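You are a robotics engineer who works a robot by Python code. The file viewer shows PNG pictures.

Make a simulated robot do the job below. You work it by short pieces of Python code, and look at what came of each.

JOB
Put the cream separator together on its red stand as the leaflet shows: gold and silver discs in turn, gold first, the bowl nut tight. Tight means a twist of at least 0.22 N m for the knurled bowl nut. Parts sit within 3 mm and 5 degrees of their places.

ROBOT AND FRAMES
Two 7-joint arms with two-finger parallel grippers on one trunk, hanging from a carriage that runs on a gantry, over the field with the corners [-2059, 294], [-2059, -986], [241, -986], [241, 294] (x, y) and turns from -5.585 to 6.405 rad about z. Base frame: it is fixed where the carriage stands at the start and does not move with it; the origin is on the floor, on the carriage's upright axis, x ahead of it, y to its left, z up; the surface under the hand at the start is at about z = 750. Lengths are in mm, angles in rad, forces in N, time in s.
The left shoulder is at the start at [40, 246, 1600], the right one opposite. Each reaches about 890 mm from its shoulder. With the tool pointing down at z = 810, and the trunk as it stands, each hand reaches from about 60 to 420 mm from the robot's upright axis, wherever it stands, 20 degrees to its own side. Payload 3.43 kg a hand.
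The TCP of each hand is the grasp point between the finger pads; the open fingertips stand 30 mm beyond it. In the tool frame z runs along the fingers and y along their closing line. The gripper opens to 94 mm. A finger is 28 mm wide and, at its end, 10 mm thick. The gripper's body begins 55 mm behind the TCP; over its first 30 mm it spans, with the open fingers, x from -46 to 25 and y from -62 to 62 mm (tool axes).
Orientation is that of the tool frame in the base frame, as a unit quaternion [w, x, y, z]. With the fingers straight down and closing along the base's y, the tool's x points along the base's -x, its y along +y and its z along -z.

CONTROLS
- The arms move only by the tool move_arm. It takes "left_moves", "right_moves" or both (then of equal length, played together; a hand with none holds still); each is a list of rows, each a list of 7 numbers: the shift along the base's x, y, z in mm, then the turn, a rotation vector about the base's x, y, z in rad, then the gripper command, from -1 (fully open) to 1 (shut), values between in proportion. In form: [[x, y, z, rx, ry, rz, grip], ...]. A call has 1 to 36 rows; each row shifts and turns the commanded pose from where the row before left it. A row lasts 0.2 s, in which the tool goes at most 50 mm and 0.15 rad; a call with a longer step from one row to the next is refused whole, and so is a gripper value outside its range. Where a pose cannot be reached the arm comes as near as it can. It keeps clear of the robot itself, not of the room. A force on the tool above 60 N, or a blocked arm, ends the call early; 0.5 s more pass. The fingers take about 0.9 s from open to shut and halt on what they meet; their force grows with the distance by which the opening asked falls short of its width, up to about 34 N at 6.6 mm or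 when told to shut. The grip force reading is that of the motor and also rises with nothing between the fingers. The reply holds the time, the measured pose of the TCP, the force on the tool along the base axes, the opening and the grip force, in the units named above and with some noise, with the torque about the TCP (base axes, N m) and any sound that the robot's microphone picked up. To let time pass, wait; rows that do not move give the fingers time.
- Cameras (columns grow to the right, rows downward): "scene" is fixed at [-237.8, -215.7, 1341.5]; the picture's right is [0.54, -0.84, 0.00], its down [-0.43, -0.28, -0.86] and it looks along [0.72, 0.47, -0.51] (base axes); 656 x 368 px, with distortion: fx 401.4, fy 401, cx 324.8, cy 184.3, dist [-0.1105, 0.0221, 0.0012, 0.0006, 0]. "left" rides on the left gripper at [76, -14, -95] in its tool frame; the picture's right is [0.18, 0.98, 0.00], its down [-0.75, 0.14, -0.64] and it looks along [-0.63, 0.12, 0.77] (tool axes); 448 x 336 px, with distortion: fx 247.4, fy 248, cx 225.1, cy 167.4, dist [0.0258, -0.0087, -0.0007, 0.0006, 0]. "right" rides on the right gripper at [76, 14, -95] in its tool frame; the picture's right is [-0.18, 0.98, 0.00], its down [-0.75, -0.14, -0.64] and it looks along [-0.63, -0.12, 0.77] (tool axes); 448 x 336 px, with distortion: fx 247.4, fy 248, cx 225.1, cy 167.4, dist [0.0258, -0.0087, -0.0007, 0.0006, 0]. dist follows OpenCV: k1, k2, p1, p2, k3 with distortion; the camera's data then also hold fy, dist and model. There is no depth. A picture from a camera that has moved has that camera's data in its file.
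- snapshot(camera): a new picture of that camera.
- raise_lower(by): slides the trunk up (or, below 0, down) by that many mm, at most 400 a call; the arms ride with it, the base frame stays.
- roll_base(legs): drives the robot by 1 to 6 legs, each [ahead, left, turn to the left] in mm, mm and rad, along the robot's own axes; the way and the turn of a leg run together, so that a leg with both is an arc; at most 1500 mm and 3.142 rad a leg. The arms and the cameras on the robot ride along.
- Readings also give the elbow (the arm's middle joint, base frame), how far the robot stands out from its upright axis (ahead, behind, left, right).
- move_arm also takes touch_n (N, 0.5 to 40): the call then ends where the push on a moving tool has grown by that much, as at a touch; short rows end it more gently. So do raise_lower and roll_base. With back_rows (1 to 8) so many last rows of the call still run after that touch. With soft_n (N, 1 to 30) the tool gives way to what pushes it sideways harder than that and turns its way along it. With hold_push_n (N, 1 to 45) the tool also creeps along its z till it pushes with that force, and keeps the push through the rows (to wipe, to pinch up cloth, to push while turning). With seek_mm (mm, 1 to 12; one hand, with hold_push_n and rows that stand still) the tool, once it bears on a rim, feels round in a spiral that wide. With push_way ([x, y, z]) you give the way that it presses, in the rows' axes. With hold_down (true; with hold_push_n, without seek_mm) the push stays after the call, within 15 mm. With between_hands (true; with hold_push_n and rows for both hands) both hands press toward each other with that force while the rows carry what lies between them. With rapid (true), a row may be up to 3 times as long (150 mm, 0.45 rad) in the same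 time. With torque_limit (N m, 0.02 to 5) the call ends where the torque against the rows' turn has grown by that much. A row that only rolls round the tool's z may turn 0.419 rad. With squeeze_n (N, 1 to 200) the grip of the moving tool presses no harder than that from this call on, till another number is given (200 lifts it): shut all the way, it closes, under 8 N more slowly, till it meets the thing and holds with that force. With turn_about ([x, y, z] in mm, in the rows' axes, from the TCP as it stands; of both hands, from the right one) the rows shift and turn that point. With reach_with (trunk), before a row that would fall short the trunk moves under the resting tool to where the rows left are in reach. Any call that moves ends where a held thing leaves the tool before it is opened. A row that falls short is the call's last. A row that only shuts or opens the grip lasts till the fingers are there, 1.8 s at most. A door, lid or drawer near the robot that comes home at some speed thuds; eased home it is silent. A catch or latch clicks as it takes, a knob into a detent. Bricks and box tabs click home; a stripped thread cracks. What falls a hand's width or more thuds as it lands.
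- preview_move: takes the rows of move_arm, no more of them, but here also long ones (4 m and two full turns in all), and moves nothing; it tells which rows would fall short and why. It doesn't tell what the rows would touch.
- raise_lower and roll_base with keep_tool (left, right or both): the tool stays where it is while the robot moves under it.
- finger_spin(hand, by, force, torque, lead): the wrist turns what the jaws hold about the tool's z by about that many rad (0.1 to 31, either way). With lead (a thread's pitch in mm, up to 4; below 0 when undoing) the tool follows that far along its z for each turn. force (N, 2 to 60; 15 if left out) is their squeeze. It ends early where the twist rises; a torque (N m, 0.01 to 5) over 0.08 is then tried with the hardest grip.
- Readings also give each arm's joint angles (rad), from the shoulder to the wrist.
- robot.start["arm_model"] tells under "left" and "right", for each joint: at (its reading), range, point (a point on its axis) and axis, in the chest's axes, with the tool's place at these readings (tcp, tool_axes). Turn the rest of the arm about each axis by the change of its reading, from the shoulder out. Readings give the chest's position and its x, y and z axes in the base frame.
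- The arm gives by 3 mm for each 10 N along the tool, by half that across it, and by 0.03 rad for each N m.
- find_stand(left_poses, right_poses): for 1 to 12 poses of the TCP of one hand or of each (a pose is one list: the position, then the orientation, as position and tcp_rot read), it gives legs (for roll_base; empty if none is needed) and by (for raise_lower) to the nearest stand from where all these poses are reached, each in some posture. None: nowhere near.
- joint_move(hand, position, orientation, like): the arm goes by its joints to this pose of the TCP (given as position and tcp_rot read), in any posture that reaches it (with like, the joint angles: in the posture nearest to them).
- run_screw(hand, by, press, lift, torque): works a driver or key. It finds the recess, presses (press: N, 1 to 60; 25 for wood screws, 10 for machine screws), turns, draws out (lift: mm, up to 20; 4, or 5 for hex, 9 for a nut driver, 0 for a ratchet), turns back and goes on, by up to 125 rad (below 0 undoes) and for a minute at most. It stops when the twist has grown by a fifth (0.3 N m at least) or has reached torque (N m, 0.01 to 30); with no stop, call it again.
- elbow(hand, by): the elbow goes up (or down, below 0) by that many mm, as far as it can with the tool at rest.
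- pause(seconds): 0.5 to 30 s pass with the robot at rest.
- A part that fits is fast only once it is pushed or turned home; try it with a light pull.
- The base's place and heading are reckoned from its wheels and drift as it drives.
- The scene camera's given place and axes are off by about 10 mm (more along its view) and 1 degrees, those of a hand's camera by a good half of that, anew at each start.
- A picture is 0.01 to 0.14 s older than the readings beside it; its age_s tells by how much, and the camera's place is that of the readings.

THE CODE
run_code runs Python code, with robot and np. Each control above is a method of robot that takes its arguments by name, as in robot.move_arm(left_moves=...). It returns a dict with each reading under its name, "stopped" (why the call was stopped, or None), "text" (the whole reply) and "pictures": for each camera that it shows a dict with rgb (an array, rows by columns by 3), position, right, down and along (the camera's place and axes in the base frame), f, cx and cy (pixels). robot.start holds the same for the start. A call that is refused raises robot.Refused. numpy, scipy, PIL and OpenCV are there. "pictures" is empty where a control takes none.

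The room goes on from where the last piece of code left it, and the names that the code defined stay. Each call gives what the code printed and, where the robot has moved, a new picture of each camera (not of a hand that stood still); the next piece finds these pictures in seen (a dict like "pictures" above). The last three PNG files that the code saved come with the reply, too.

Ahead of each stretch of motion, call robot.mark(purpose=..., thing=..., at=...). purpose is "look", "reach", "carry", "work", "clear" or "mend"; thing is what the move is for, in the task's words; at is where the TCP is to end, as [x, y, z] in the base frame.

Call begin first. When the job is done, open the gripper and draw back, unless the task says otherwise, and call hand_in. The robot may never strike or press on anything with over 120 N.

Request:
begin()

```text
The code runs in /workdir/runs/start0.
time: 0.0
left_position: [267.7, 286.5, 1123.4]
left_tcp_rot: [0.0, 0.001, 1.0, -0.001]
left_force: [-1.4, 0.1, 0.5]
left_wrist_torque: [0.03, 0.02, -0.03]
left_gripper_width: 94.1
left_grasp_force: 0.1
left_joint angles: [-0.483, -0.059, 0.134, 2.224, 0.061, -1.737, -0.208]
left_elbow: [-87.8, 228.1, 1286.4]
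right_position: [386.8, 70.9, 1175.6]
right_tcp_rot: [0.0, 0.0, 1.0, 0.0]
right_force: [-0.1, -0.6, 0.0]
right_wrist_torque: [-0.03, 0.03, 0.01]
right_gripper_width: 94.0
right_grasp_force: 0.1
right_joint angles: [0.215, -0.148, -0.78, 1.634, 0.148, -1.894, 0.649]
right_elbow: [131.3, -174.0, 1280.1]
trunk travel left (down, up): [-753.0, 28.0]
robot x, y, heading: [0.9, -3.0, 0.001]
stands out: [440.0, 157.0, 349.0, 311.0]
chest position: [0.3, 0.1, 1599.7]
chest axes: [[1.0, 0.0, 0.0], [0.0, 1.0, 0.0], [0.0, 0.0, 1.0]]
at 0 s; pictures: scene, right, left
```

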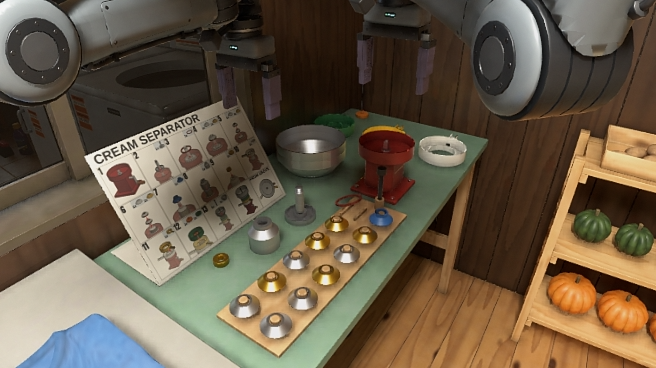

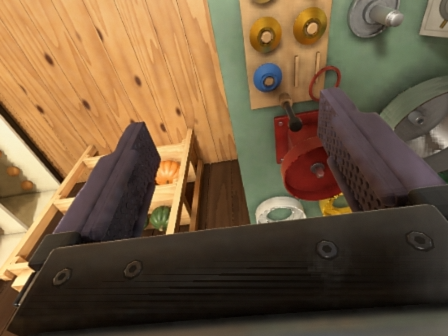

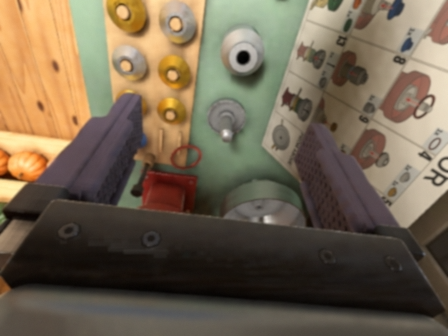

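```python
from PIL import Image
import cv2
print(robot.start.keys())
P=robot.start['pictures']
for k,p in P.items():
    print(k,{a:b for a,b in p.items() if a!='rgb'})
def up(im,box,s,name):
    i=Image.fromarray(im).crop(box); i=i.resize((int(i.width*s),int(i.height*s)),Image.LANCZOS); i.save(name)
up(P['scene']['rgb'],(80,90,300,290),5,'a.png')
up(P['scene']['rgb'],(200,100,500,360),4,'b.png')
up(P['left']['rgb'],(224,0,448,230),5,'c.png')
print(robot.start['arm_model'])
```

```text
dict_keys(['stopped', 'text', 'time', 'left_position', 'left_tcp_rot', 'left_force', 'left_wrist_torque', 'left_gripper_width', 'left_grasp_force', 'left_joint angles', 'left_elbow', 'right_position', 'right_tcp_rot', 'right_force', 'right_wrist_torque', 'right_gripper_width', 'right_grasp_force', 'right_joint angles', 'right_elbow', 'trunk travel left (down, up)', 'robot x, y, heading', 'stands out', 'chest position', 'chest axes', 'pictures', 'arm_model'])
scene {'position': array([-237.8, -215.7, 1341.5]), 'right': array([ 0.5434, -0.8395,  0.    ]), 'down': array([-0.4296, -0.2781, -0.8592]), 'along': array([ 0.7212,  0.4669, -0.5117]), 'f': 401.4, 'cx': 324.8, 'cy': 184.3, 'fy': 401.0, 'dist': array([-0.1105,  0.0221,  0.0012,  0.0006,  0.    ]), 'model': 'radial', 'age_s': 0.068}
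right {'position': array([ 309.3,   84.7, 1269.6]), 'right': array([0.1852, 0.9827, 0.002 ]), 'down': array([ 0.7527, -0.1432,  0.6426]), 'along': array([ 0.6317, -0.1175, -0.7662]), 'f': 247.4, 'cx': 225.1, 'cy': 167.4, 'fy': 248.0, 'dist': array([ 0.0258, -0.0087, -0.0007,  0.0006,  0.    ]), 'model': 'radial', 'age_s': 0.029}
left {'position': array([ 190.4,  274.7, 1219.6]), 'right': array([-1.834e-01,  9.830e-01, -6.000e-04]), 'down': array([0.7538, 0.141 , 0.6418]), 'along': array([ 0.6309,  0.1173, -0.7669]), 'f': 247.4, 'cx': 225.1, 'cy': 167.4, 'fy': 248.0, 'dist': array([ 0.0258, -0.0087, -0.0007,  0.0006,  0.    ]), 'model': 'radial', 'age_s': 0.051}
{'left': {'at': [-0.48415, -0.05952, 0.13404, 2.22303, 0.06144, -1.7359, -0.207], 'range': [[-1.15192, 2.96706], [-0.40143, 2.56563], [-2.56563, 2.56563], [0.03491, 2.51327], [-1.46608, 1.46608], [-2.00713, 2.00713], [-3.00197, 3.00197]], 'point': [[40.0, 173.2, 0.0], [40.0, 246.2, 0.0], [-7.2, 240.1, -89.8], [-90.1, 230.2, -314.0], [191.2, 271.5, -298.3], [266.7, 287.4, -285.5], [266.7, 287.4, -340.5]], 'axis': [[0.0, -1.0, 0.0], [0.8851, 0.0, -0.4654], [0.4646, 0.0594, 0.8835], [0.1457, -0.9893, -0.0101], [-0.1609, -0.0338, 0.9864], [0.2055, -0.9787, 0.0], [0.0, 0.0, 1.0]], 'slides': [False, False, False, False, False, False, False], 'tcp': [266.7, 287.4, -475.5], 'tool_axes': [[-1.0, 0.0, 0.0], [0.0, 1.0, 0.0], [0.0, 0.0, -1.0]]}, 'right': {'at': [0.21502, -0.14923, -0.77946, 1.63415, 0.14748, -1.89438, 0.64944], 'range': [[-1.15192, 2.96706], [-0.40143, 2.56563], [-2.56563, 2.56563], [0.03491, 2.51327], [-1.46608, 1.46608], [-2.00713, 2.00713], [-3.00197, 3.00197]], 'point': [[40.0, -173.2, 0.0], [40.0, -246.2, 0.0], [61.4, -231.1, -98.2], [132.5, -174.1, -319.4], [326.6, 25.6, -260.0], [385.7, 70.4, -235.2],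 [385.7, 70.4, -290.2]], 'axis': [[0.0, -1.0, 0.0], [-0.977, 0.0, -0.2133], [0.211, 0.1486, -0.9661], [0.7093, -0.7034, 0.0467], [0.2531, 0.1923, -0.9481], [0.6049, -0.7963, 0.0], [-0.0001, 0.0, -1.0]], 'slides': [False, False, False, False, False, False, False], 'tcp': [385.6, 70.4, -425.2], 'tool_axes': [[-1.0, -0.0001, 0.0001], [-0.0001, 1.0, 0.0], [-0.0001, 0.0, -1.0]]}}
at 0 s; pictures: a.png, b.png, c.png
```

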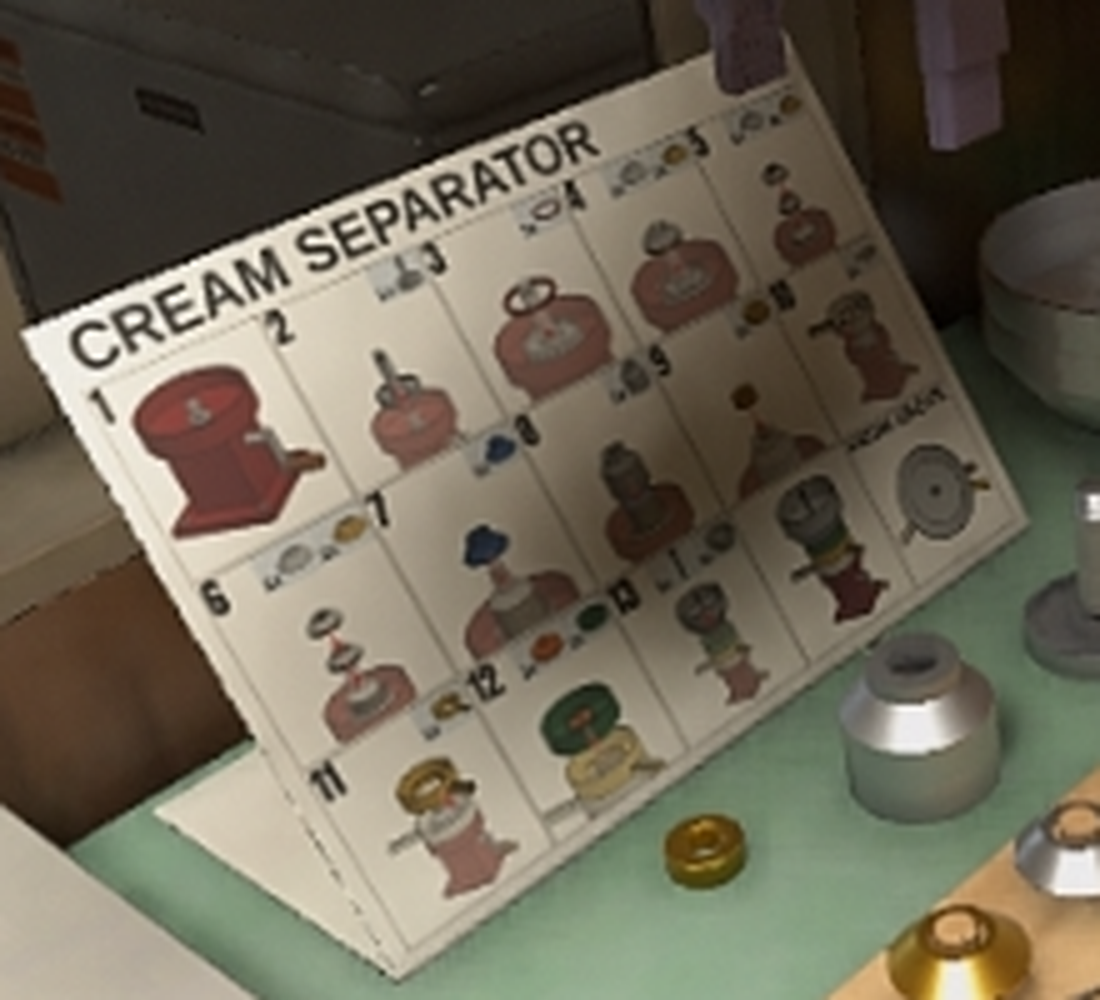

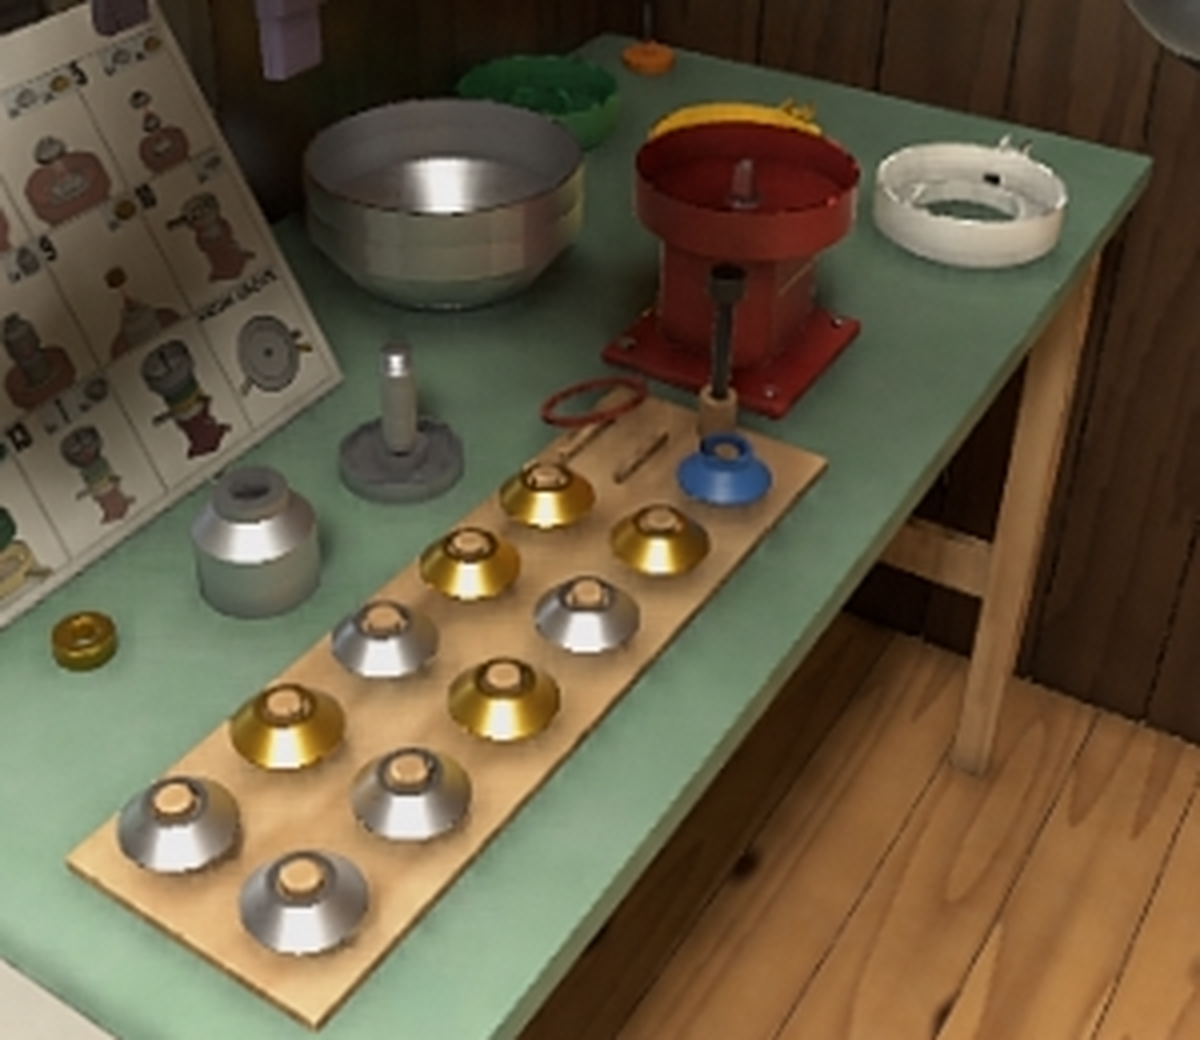

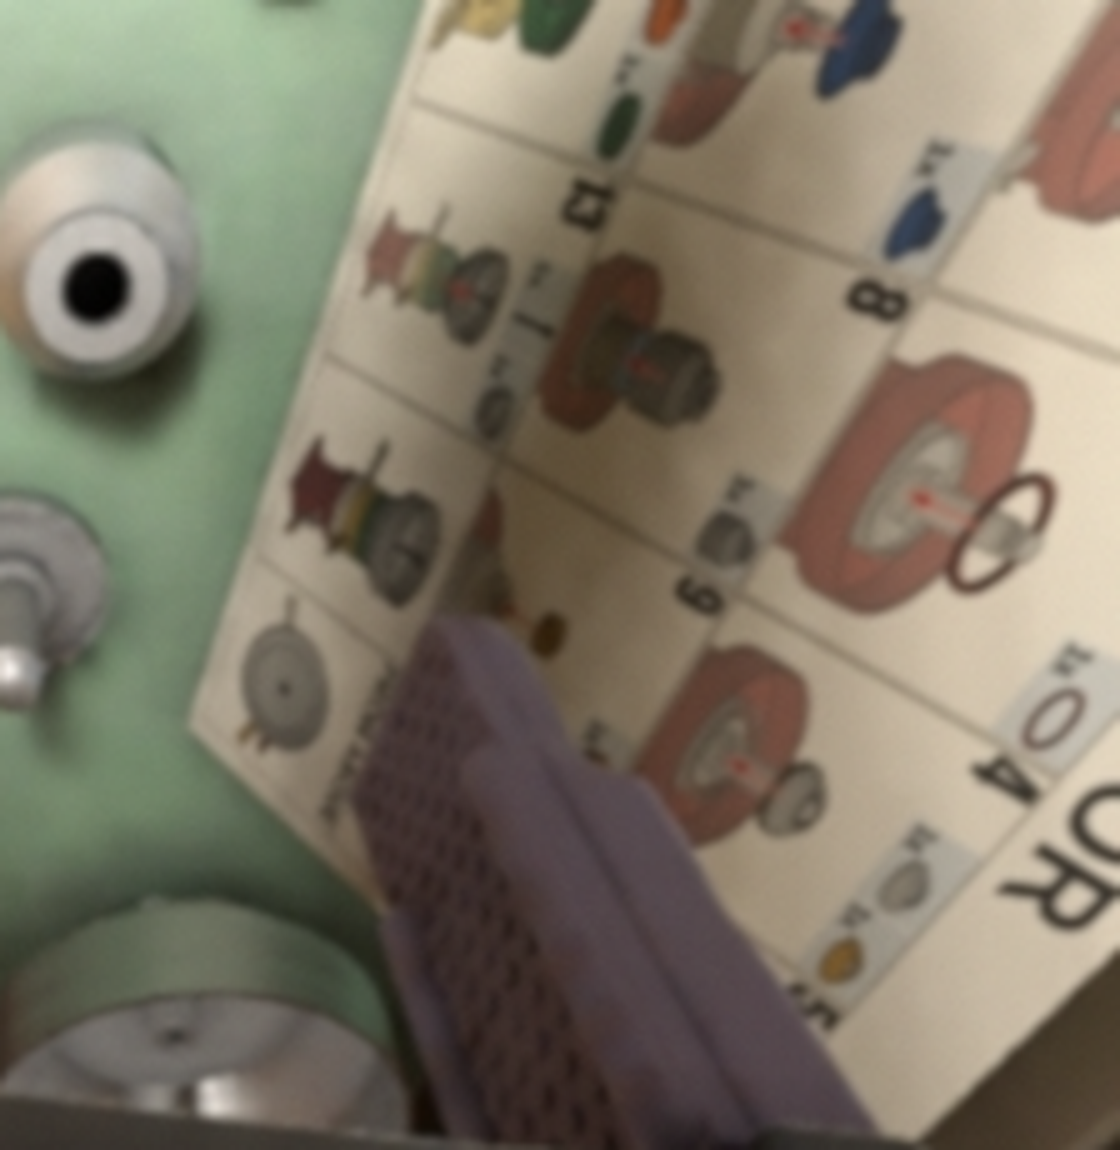

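```python
from scipy.spatial.transform import Rotation as Rot
def snap(cam,n=1):
    ims=[];p=None
    for i in range(n):
        r=robot.snapshot(camera=cam); p=r['pictures'][cam]; ims.append(p['rgb'].astype(float))
    p=dict(p); p['rgb']=np.clip(np.mean(ims,0),0,255).astype(np.uint8); return p
def Kd(p): return np.array([[p['f'],0,p['cx']],[0,p['fy'],p['cy']],[0,0,1.]]),np.array(p['dist'],float)
def Rc(p): return np.array([p['right'],p['down'],p['along']]).T
def ray(p,u,v):
    K,d=Kd(p); x=cv2.undistortPoints(np.array([[[u,v]]],float),K,d)[0,0]
    r=Rc(p)@np.array([x[0],x[1],1]); return np.array(p['position'],float), r/np.linalg.norm(r)
def onz(p,u,v,z):
    o,r=ray(p,u,v); return o+r*(z-o[2])/r[2]
def proj(p,X):
    X=np.atleast_2d(np.array(X,float)); K,d=Kd(p); c=(X-p['position'])@Rc(p)
    return cv2.projectPoints(c,np.zeros(3),np.zeros(3),K,d)[0][:,0]
def tri(*obs):
    A=np.zeros((3,3));b=np.zeros(3);rs=[]
    for p,u,v in obs:
        o,r=ray(p,u,v); M=np.eye(3)-np.outer(r,r); A+=M;b+=M@o; rs.append((o,M))
    X=np.linalg.solve(A,b); return X,[round(float(np.linalg.norm(M@(X-o))),1) for o,M in rs]
np.set_printoptions(precision=1,suppress=True,linewidth=150)
S0=snap('scene',8);R0=snap('right',6);L0=snap('left',6)
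def gam(im,g): return (255*(im/255.)**g).astype(np.uint8)
up(gam(S0['rgb'],0.7),(80,90,300,290),6,'a.png')
up(R0['rgb'],(224,0,448,230),5,'b.png')
up(L0['rgb'],(80,0,320,230),5,'c.png')
```

```text
at 0 s; pictures: a.png, b.png, c.png
```

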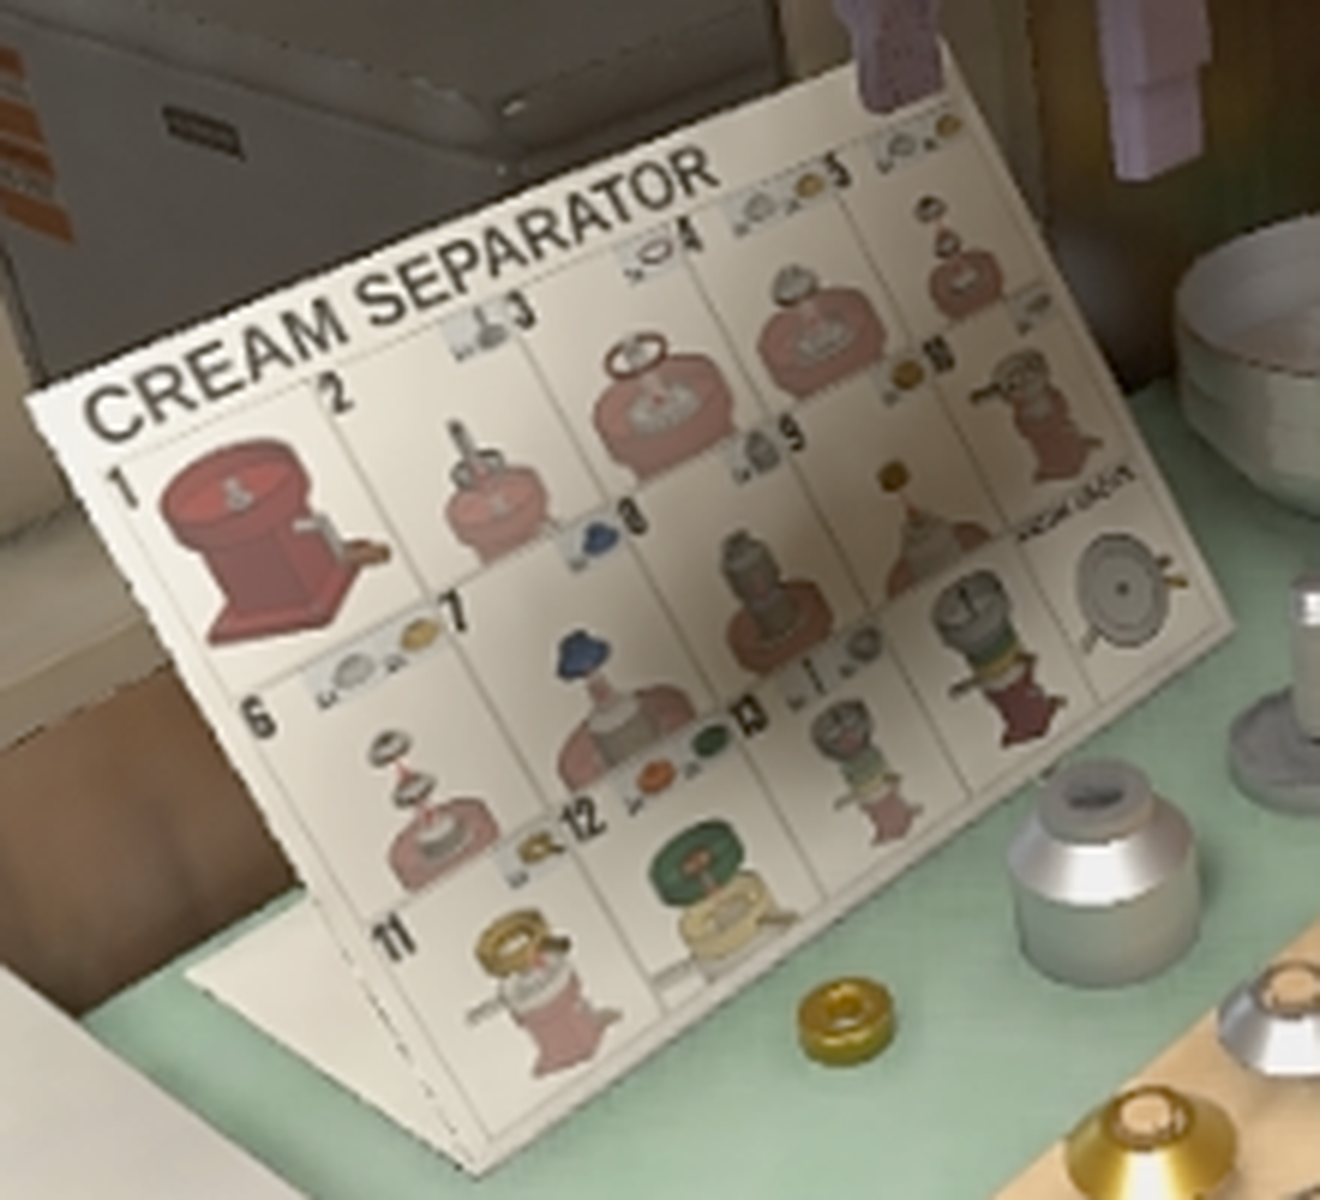

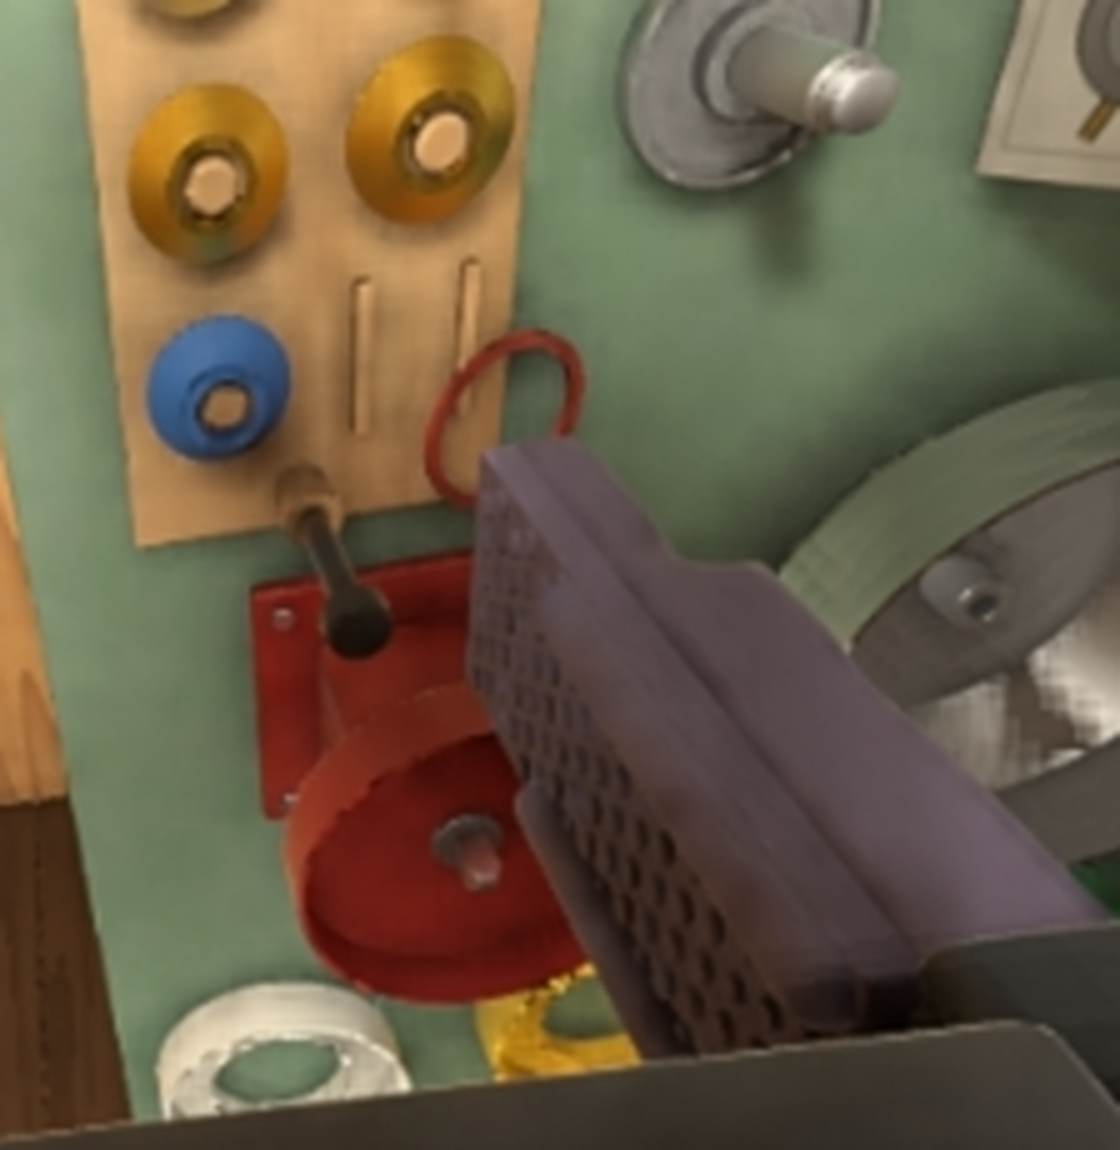

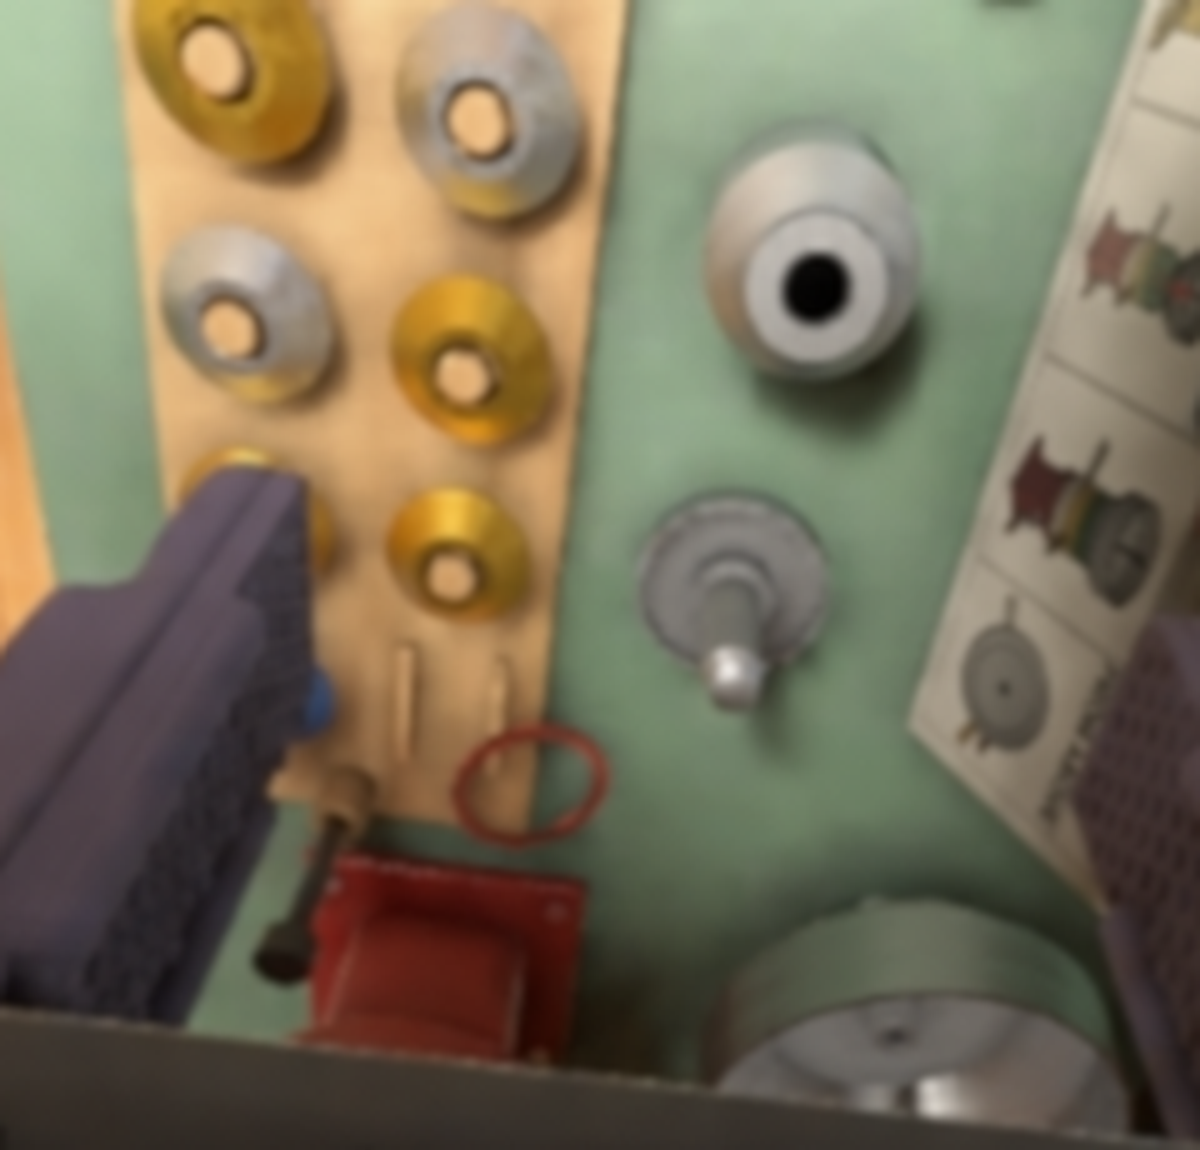

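```python
def px(x0,y0,s): return lambda X,Y:(x0+(X+.5)/s-.5,y0+(Y+.5)/s-.5)
s=px(200,100,4);r=px(224,0,5);l=px(80,0,5)
pts={'spindle top':[(S0,*s(397,349)),(R0,*r(864,95)),(L0,*l(735,682))],
'goldA':[(S0,*s(546,475)),(R0,*r(441,143)),(L0,*l(453,577))],
'ring':[(S0,*s(595,402)),(R0,*r(505,417)),(L0,*l(531,786))],
'plug':[(S0,*s(728,272)),(R0,*r(358,628)),(L0,*l(283,960))],
'shaft':[(S0,*s(745,163)),(R0,*r(482,875))],
'goldB':[(S0,*s(659,518)),(R0,*r(211,185))],
'blue':[(S0,*s(727,449)),(R0,*r(226,406))],
'hood':[(S0,*s(250,488)),(L0,*l(816,287))],
'g3':[(S0,*s(470,543)),(L0,*l(464,375))],
's1':[(S0,*s(588,592)),(L0,*l(230,330))],
's2':[(S0,*s(384,618)),(L0,*l(479,122))],
'g4':[(S0,*s(504,674)),(L0,*l(214,61))],
'boardcorner':[(S0,*s(826,460)),(R0,*r(136,546))],
'leafcorner':[(S0,*s(343,379)),(R0,*r(977,174)),(L0,*l(908,724))],
}
for k,o in pts.items():
    print(k,*tri(*o), tri(*o[1:]) if len(o)==3 else '')
for n,(X,Y) in dict(tcorner1=(1152,158),tcorner2=(608,35),white=(970,225),nut=(85,640),green=(540,110),orange=(648,60),tank=(445,280),b1=(66,862),b2=(317,1026)).items():
    print(n,onz(S0,*s(X,Y),750))
up(gam(S0['rgb'],0.8),(260,95,490,235),6,'a.png')
```

```text
spindle top [437.7 318.7 827.5] [17.2, 13.1, 4.8] (array([426.2, 321.1, 844.8]), [0.4, 0.4])
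goldA [441.7 208.1 771. ] [14.4, 14.1, 3.9] (array([427.6, 212.9, 798.9]), [2.0, 2.0])
ring [560.9 245.  745.4] [17.2, 16.1, 4.7] (array([537.8, 248.4, 776.9]), [2.4, 2.4])
plug [580.6 160.4 859.3] [14.5, 14.4, 3.0] (array([558. , 167.7, 881.4]), [1.8, 1.8])
shaft [697.4 205.6 878.1] [14.5, 14.5] 
goldB [436.1 126.  772.8] [13.1, 13.1] 
blue [518.4 124.3 773.4] [14.8, 14.8] 
hood [311.9 321.5 789.7] [6.6, 6.6] 
g3 [373.  205.9 758.1] [4.6, 4.6] 
s1 [371.  123.7 760.1] [3.4, 3.4] 
s2 [289.5 207.1 760.9] [4.8, 4.8] 
g4 [287.  125.8 762.9] [3.5, 3.5] 
boardcorner [593.   83.7 734.4] [13.4, 13.4] 
leafcorner [496.1 411.8 744.8] [17.8, 13.8, 4.9] (array([481.2, 409.3, 769.1]), [0.5, 0.5])
tcorner1 [1188.5    1.7  750. ]
tcorner2 [1188.2  571.6  750. ]
white [961.2  98.5 750. ]
nut [198.1 340.  750. ]
green [973.  523.7 750. ]
orange [1146.2  500.8  750. ]
tank [646.6 407.8 750. ]
b1 [ 79.9 234.1 750. ]
b2 [ 75.3  79.9 750. ]
at 0 s; pictures: a.png
```

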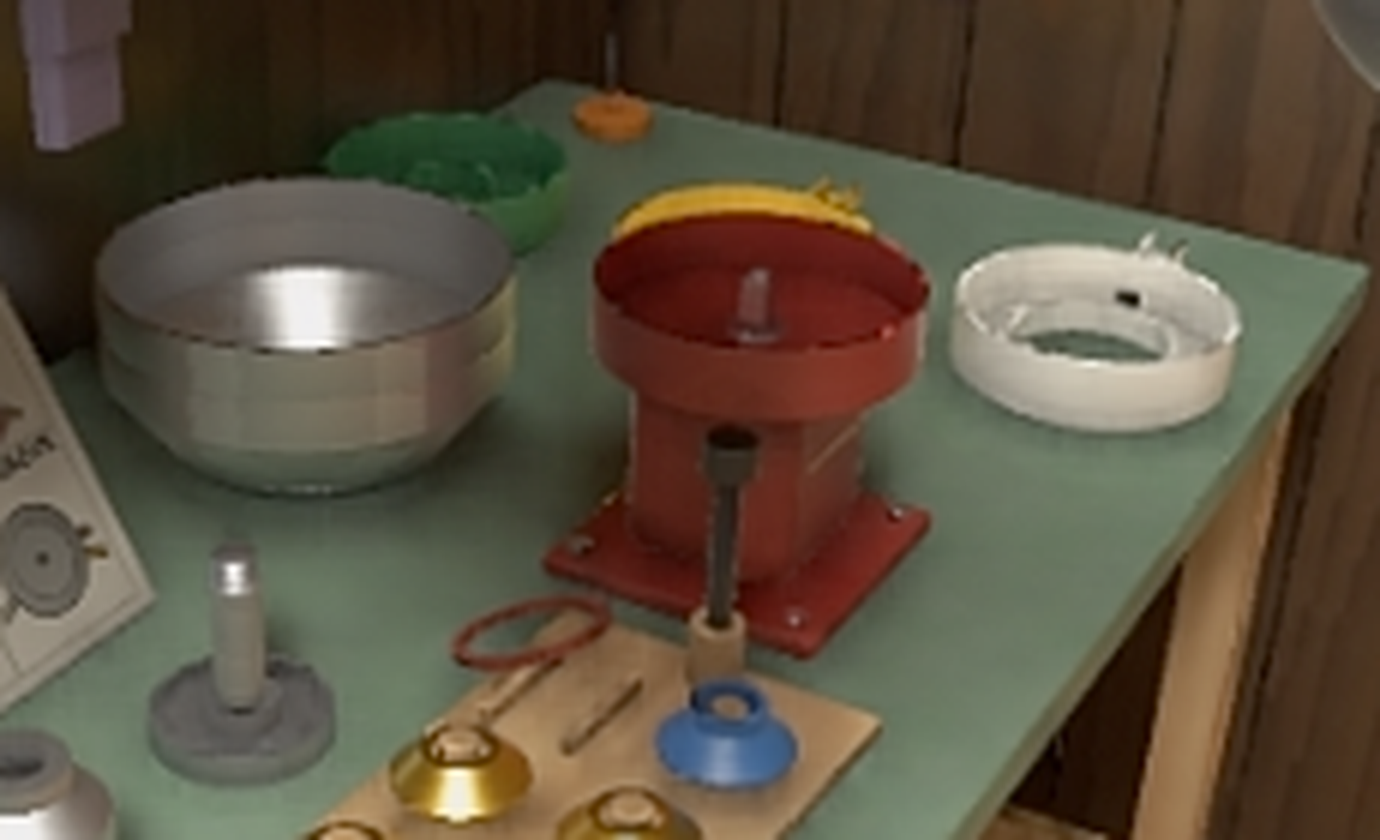

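```python
from PIL import ImageDraw
def qR(q): return Rot.from_quat([q[1],q[2],q[3],q[0]]).as_matrix()
def Rq(R): 
    q=Rot.from_matrix(R).as_quat(); return [q[3],q[0],q[1],q[2]]
st=robot.start
def overlay(p,box,sc,name,pts=None,lines=None,g=0.7,grid=False):
    i=Image.fromarray(gam(p['rgb'],g)).crop(box); i=i.resize((int(i.width*sc),int(i.height*sc)),Image.BICUBIC)
    d=ImageDraw.Draw(i)
    f=lambda uv:((uv[0]-box[0]+.5)*sc-.5,(uv[1]-box[1]+.5)*sc-.5)
    for uv in (pts if pts is not None else []):
        x,y=f(uv); d.ellipse([x-2,y-2,x+2,y+2],fill=(255,0,255))
    for L in (lines or []):
        d.line([f(uv) for uv in L],fill=(0,255,255),width=1)
    if name: i.save(name)
    return i
def fingerlines(pos,q,w):
    R=qR(q); out=[]
    for sg in (1,-1):
        a=sg*w/2;b=sg*(w/2+10)
        for L in ([(14,a,-20),(14,a,30),(-14,a,30),(-14,a,-20)],[(14,a,30),(14,b,30),(-14,b,30),(-14,a,30)]):
            out.append(np.array(L)@R.T+pos)
    return out
FL=fingerlines(st['left_position'],st['left_tcp_rot'],94);FR=fingerlines(st['right_position'],st['right_tcp_rot'],94)
overlay(S0,(200,20,450,130),6,'a.png',lines=[proj(S0,L) for L in FL+FR],g=0.5)
overlay(R0,(0,60,448,280),3.4,'b.png',lines=[proj(R0,L) for L in FR])
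overlay(L0,(0,60,448,280),3.4,'c.png',lines=[proj(L0,L) for L in FL])
r_=robot.snapshot(camera='right'); print(r_.keys()); print(r_['text'])
```

```text
dict_keys(['stopped', 'text', 'taken', 'pictures'])
taken
at 0 s; pictures: a.png, b.png, c.png
```

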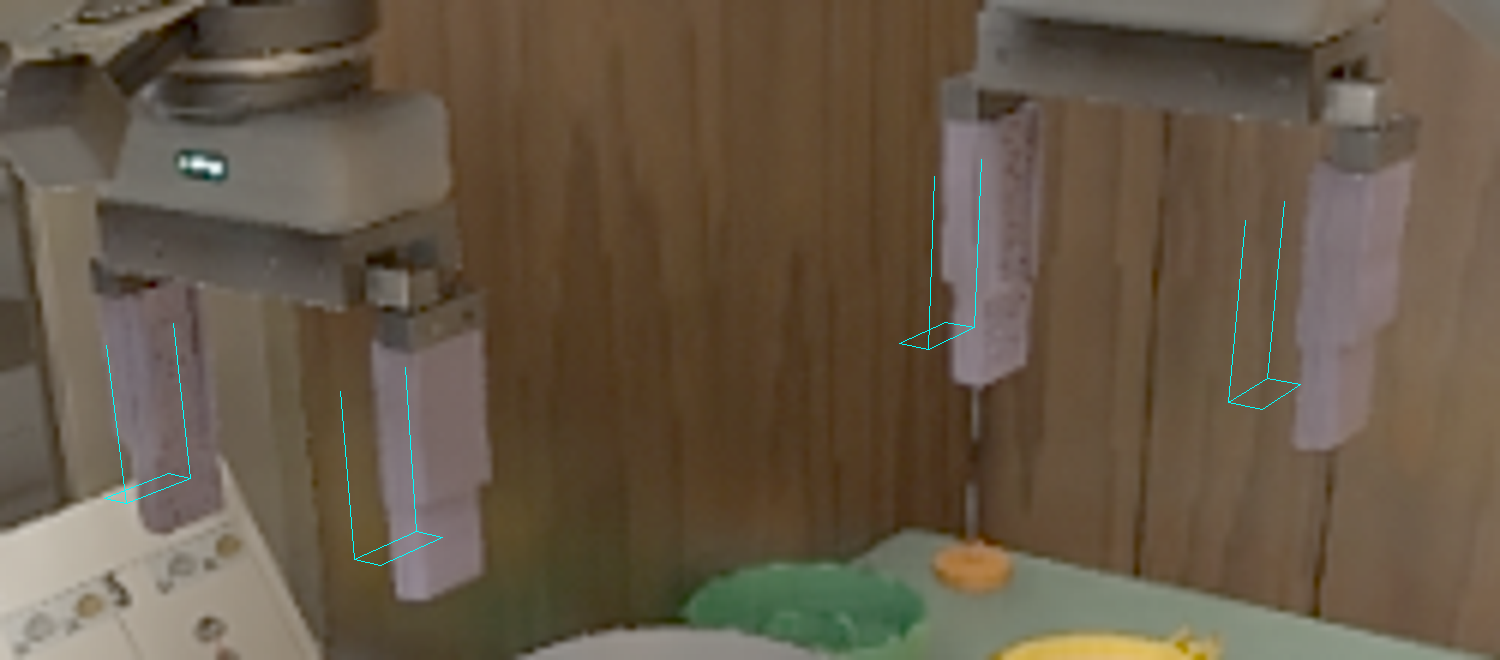

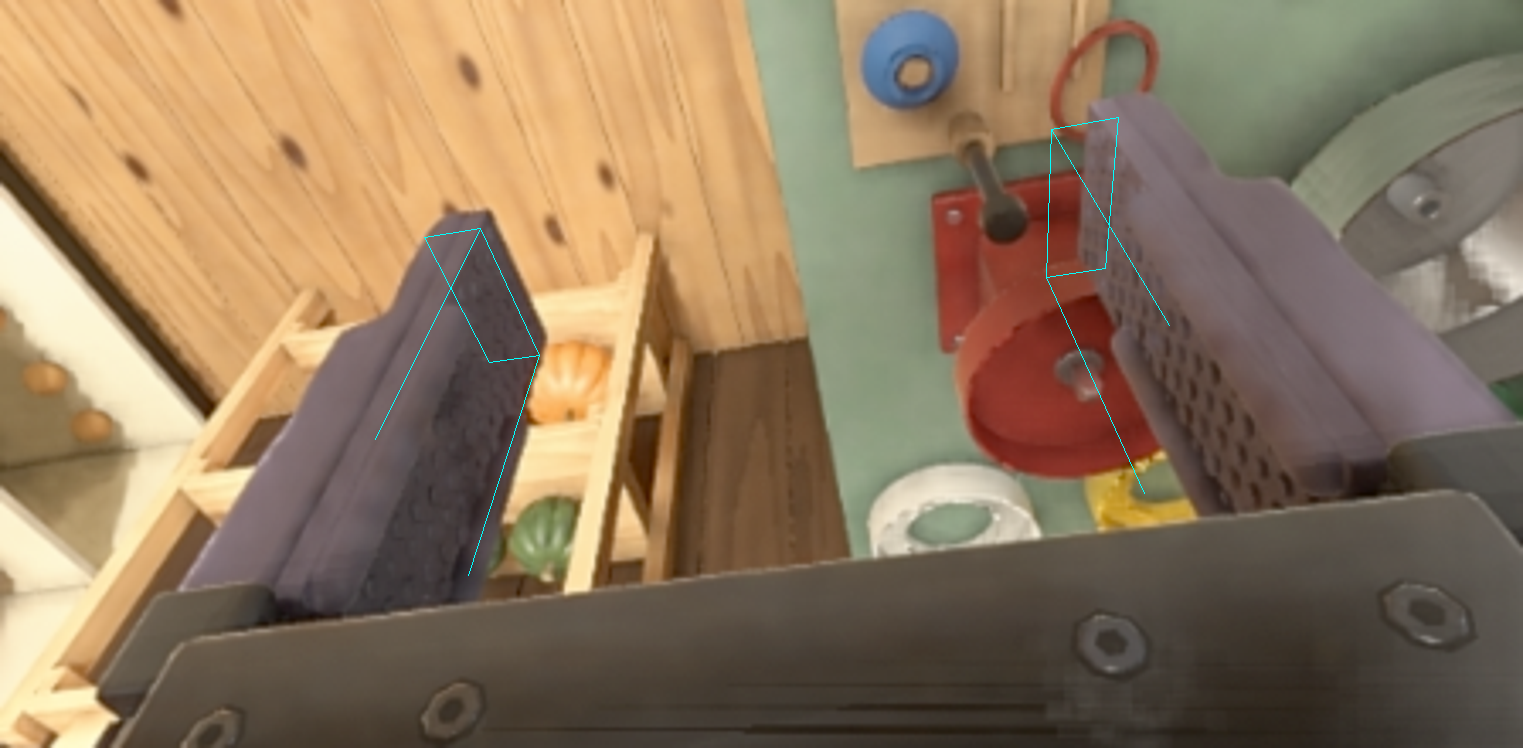

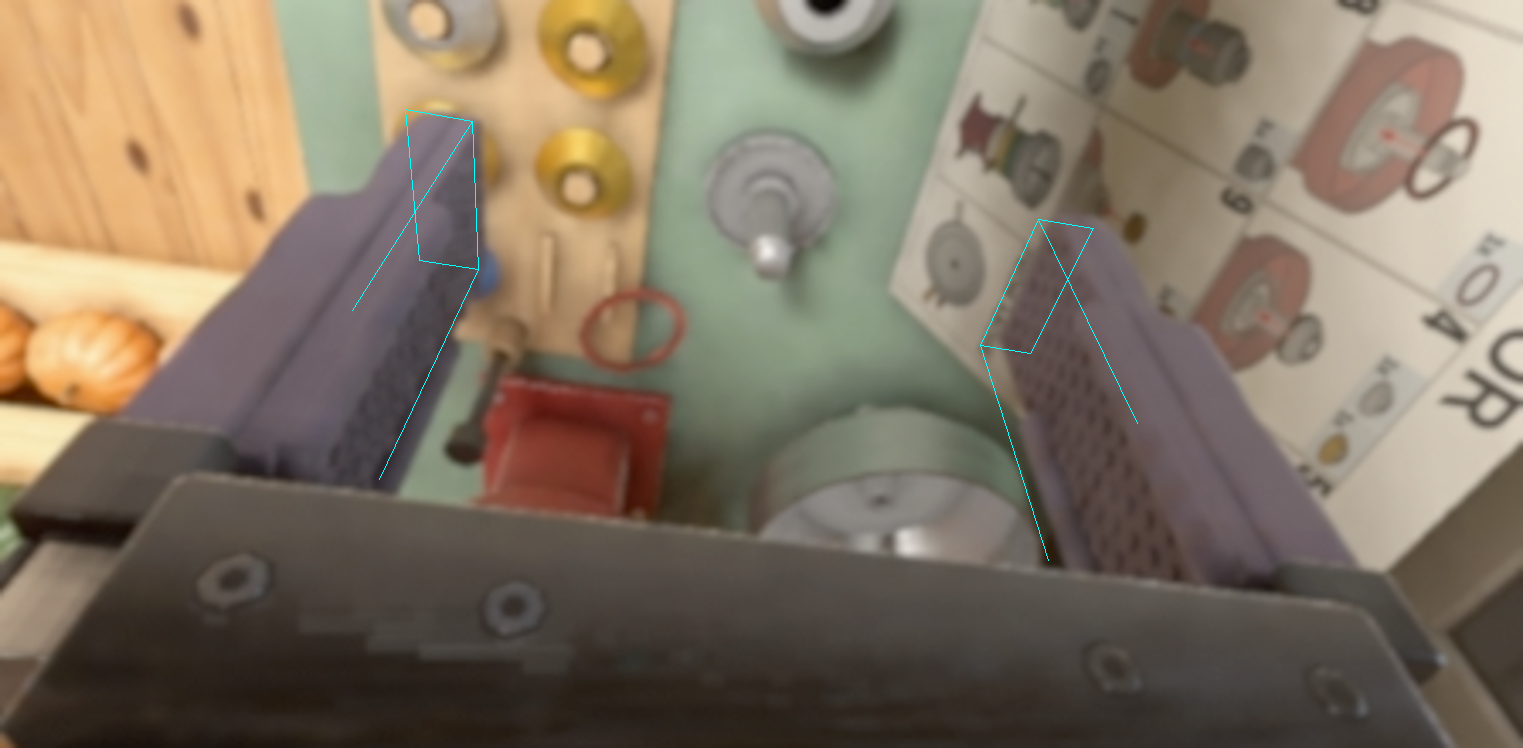

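```python
from scipy.optimize import least_squares
ps=[robot.snapshot(camera='right')['pictures']['right'] for i in range(5)]
for p in ps: print(np.round(p['position'],2).tolist(),np.round(p['along'],4).tolist())
NOM={'right':(np.array([76,14,-95.]),),'left':(np.array([76,-14,-95.]),)}
def orth(R):
    U,_,V=np.linalg.svd(R); return U@V
for h in('right','left'):
    p=st['pictures'][h]; R=qR(st[h+'_tcp_rot'])
    print(h,np.round(R.T@Rc(p),4).T.tolist(),R.T@(p['position']-st[h+'_position']))
overlay(R0,(115,110,175,175),14,'a.png'); overlay(R0,(300,75,360,150),14,'b.png')
```

```text
[309.3, 84.7, 1269.6] [0.6317, -0.1175, -0.7662]
[309.3, 84.7, 1269.6] [0.6317, -0.1175, -0.7662]
[309.3, 84.7, 1269.6] [0.6317, -0.1175, -0.7662]
[309.3, 84.7, 1269.6] [0.6317, -0.1175, -0.7662]
[309.3, 84.7, 1269.6] [0.6317, -0.1175, -0.7662]
right [[-0.1852, 0.9827, -0.002], [-0.7527, -0.1432, -0.6426], [-0.6317, -0.1175, 0.7662]] [ 77.5  13.8 -94. ]
left [[0.1854, 0.9826, -0.0014], [-0.7535, 0.1412, -0.6421], [-0.6307, 0.1201, 0.7667]] [ 77.3 -12.1 -96.2]
at 0 s; pictures: a.png, b.png
```

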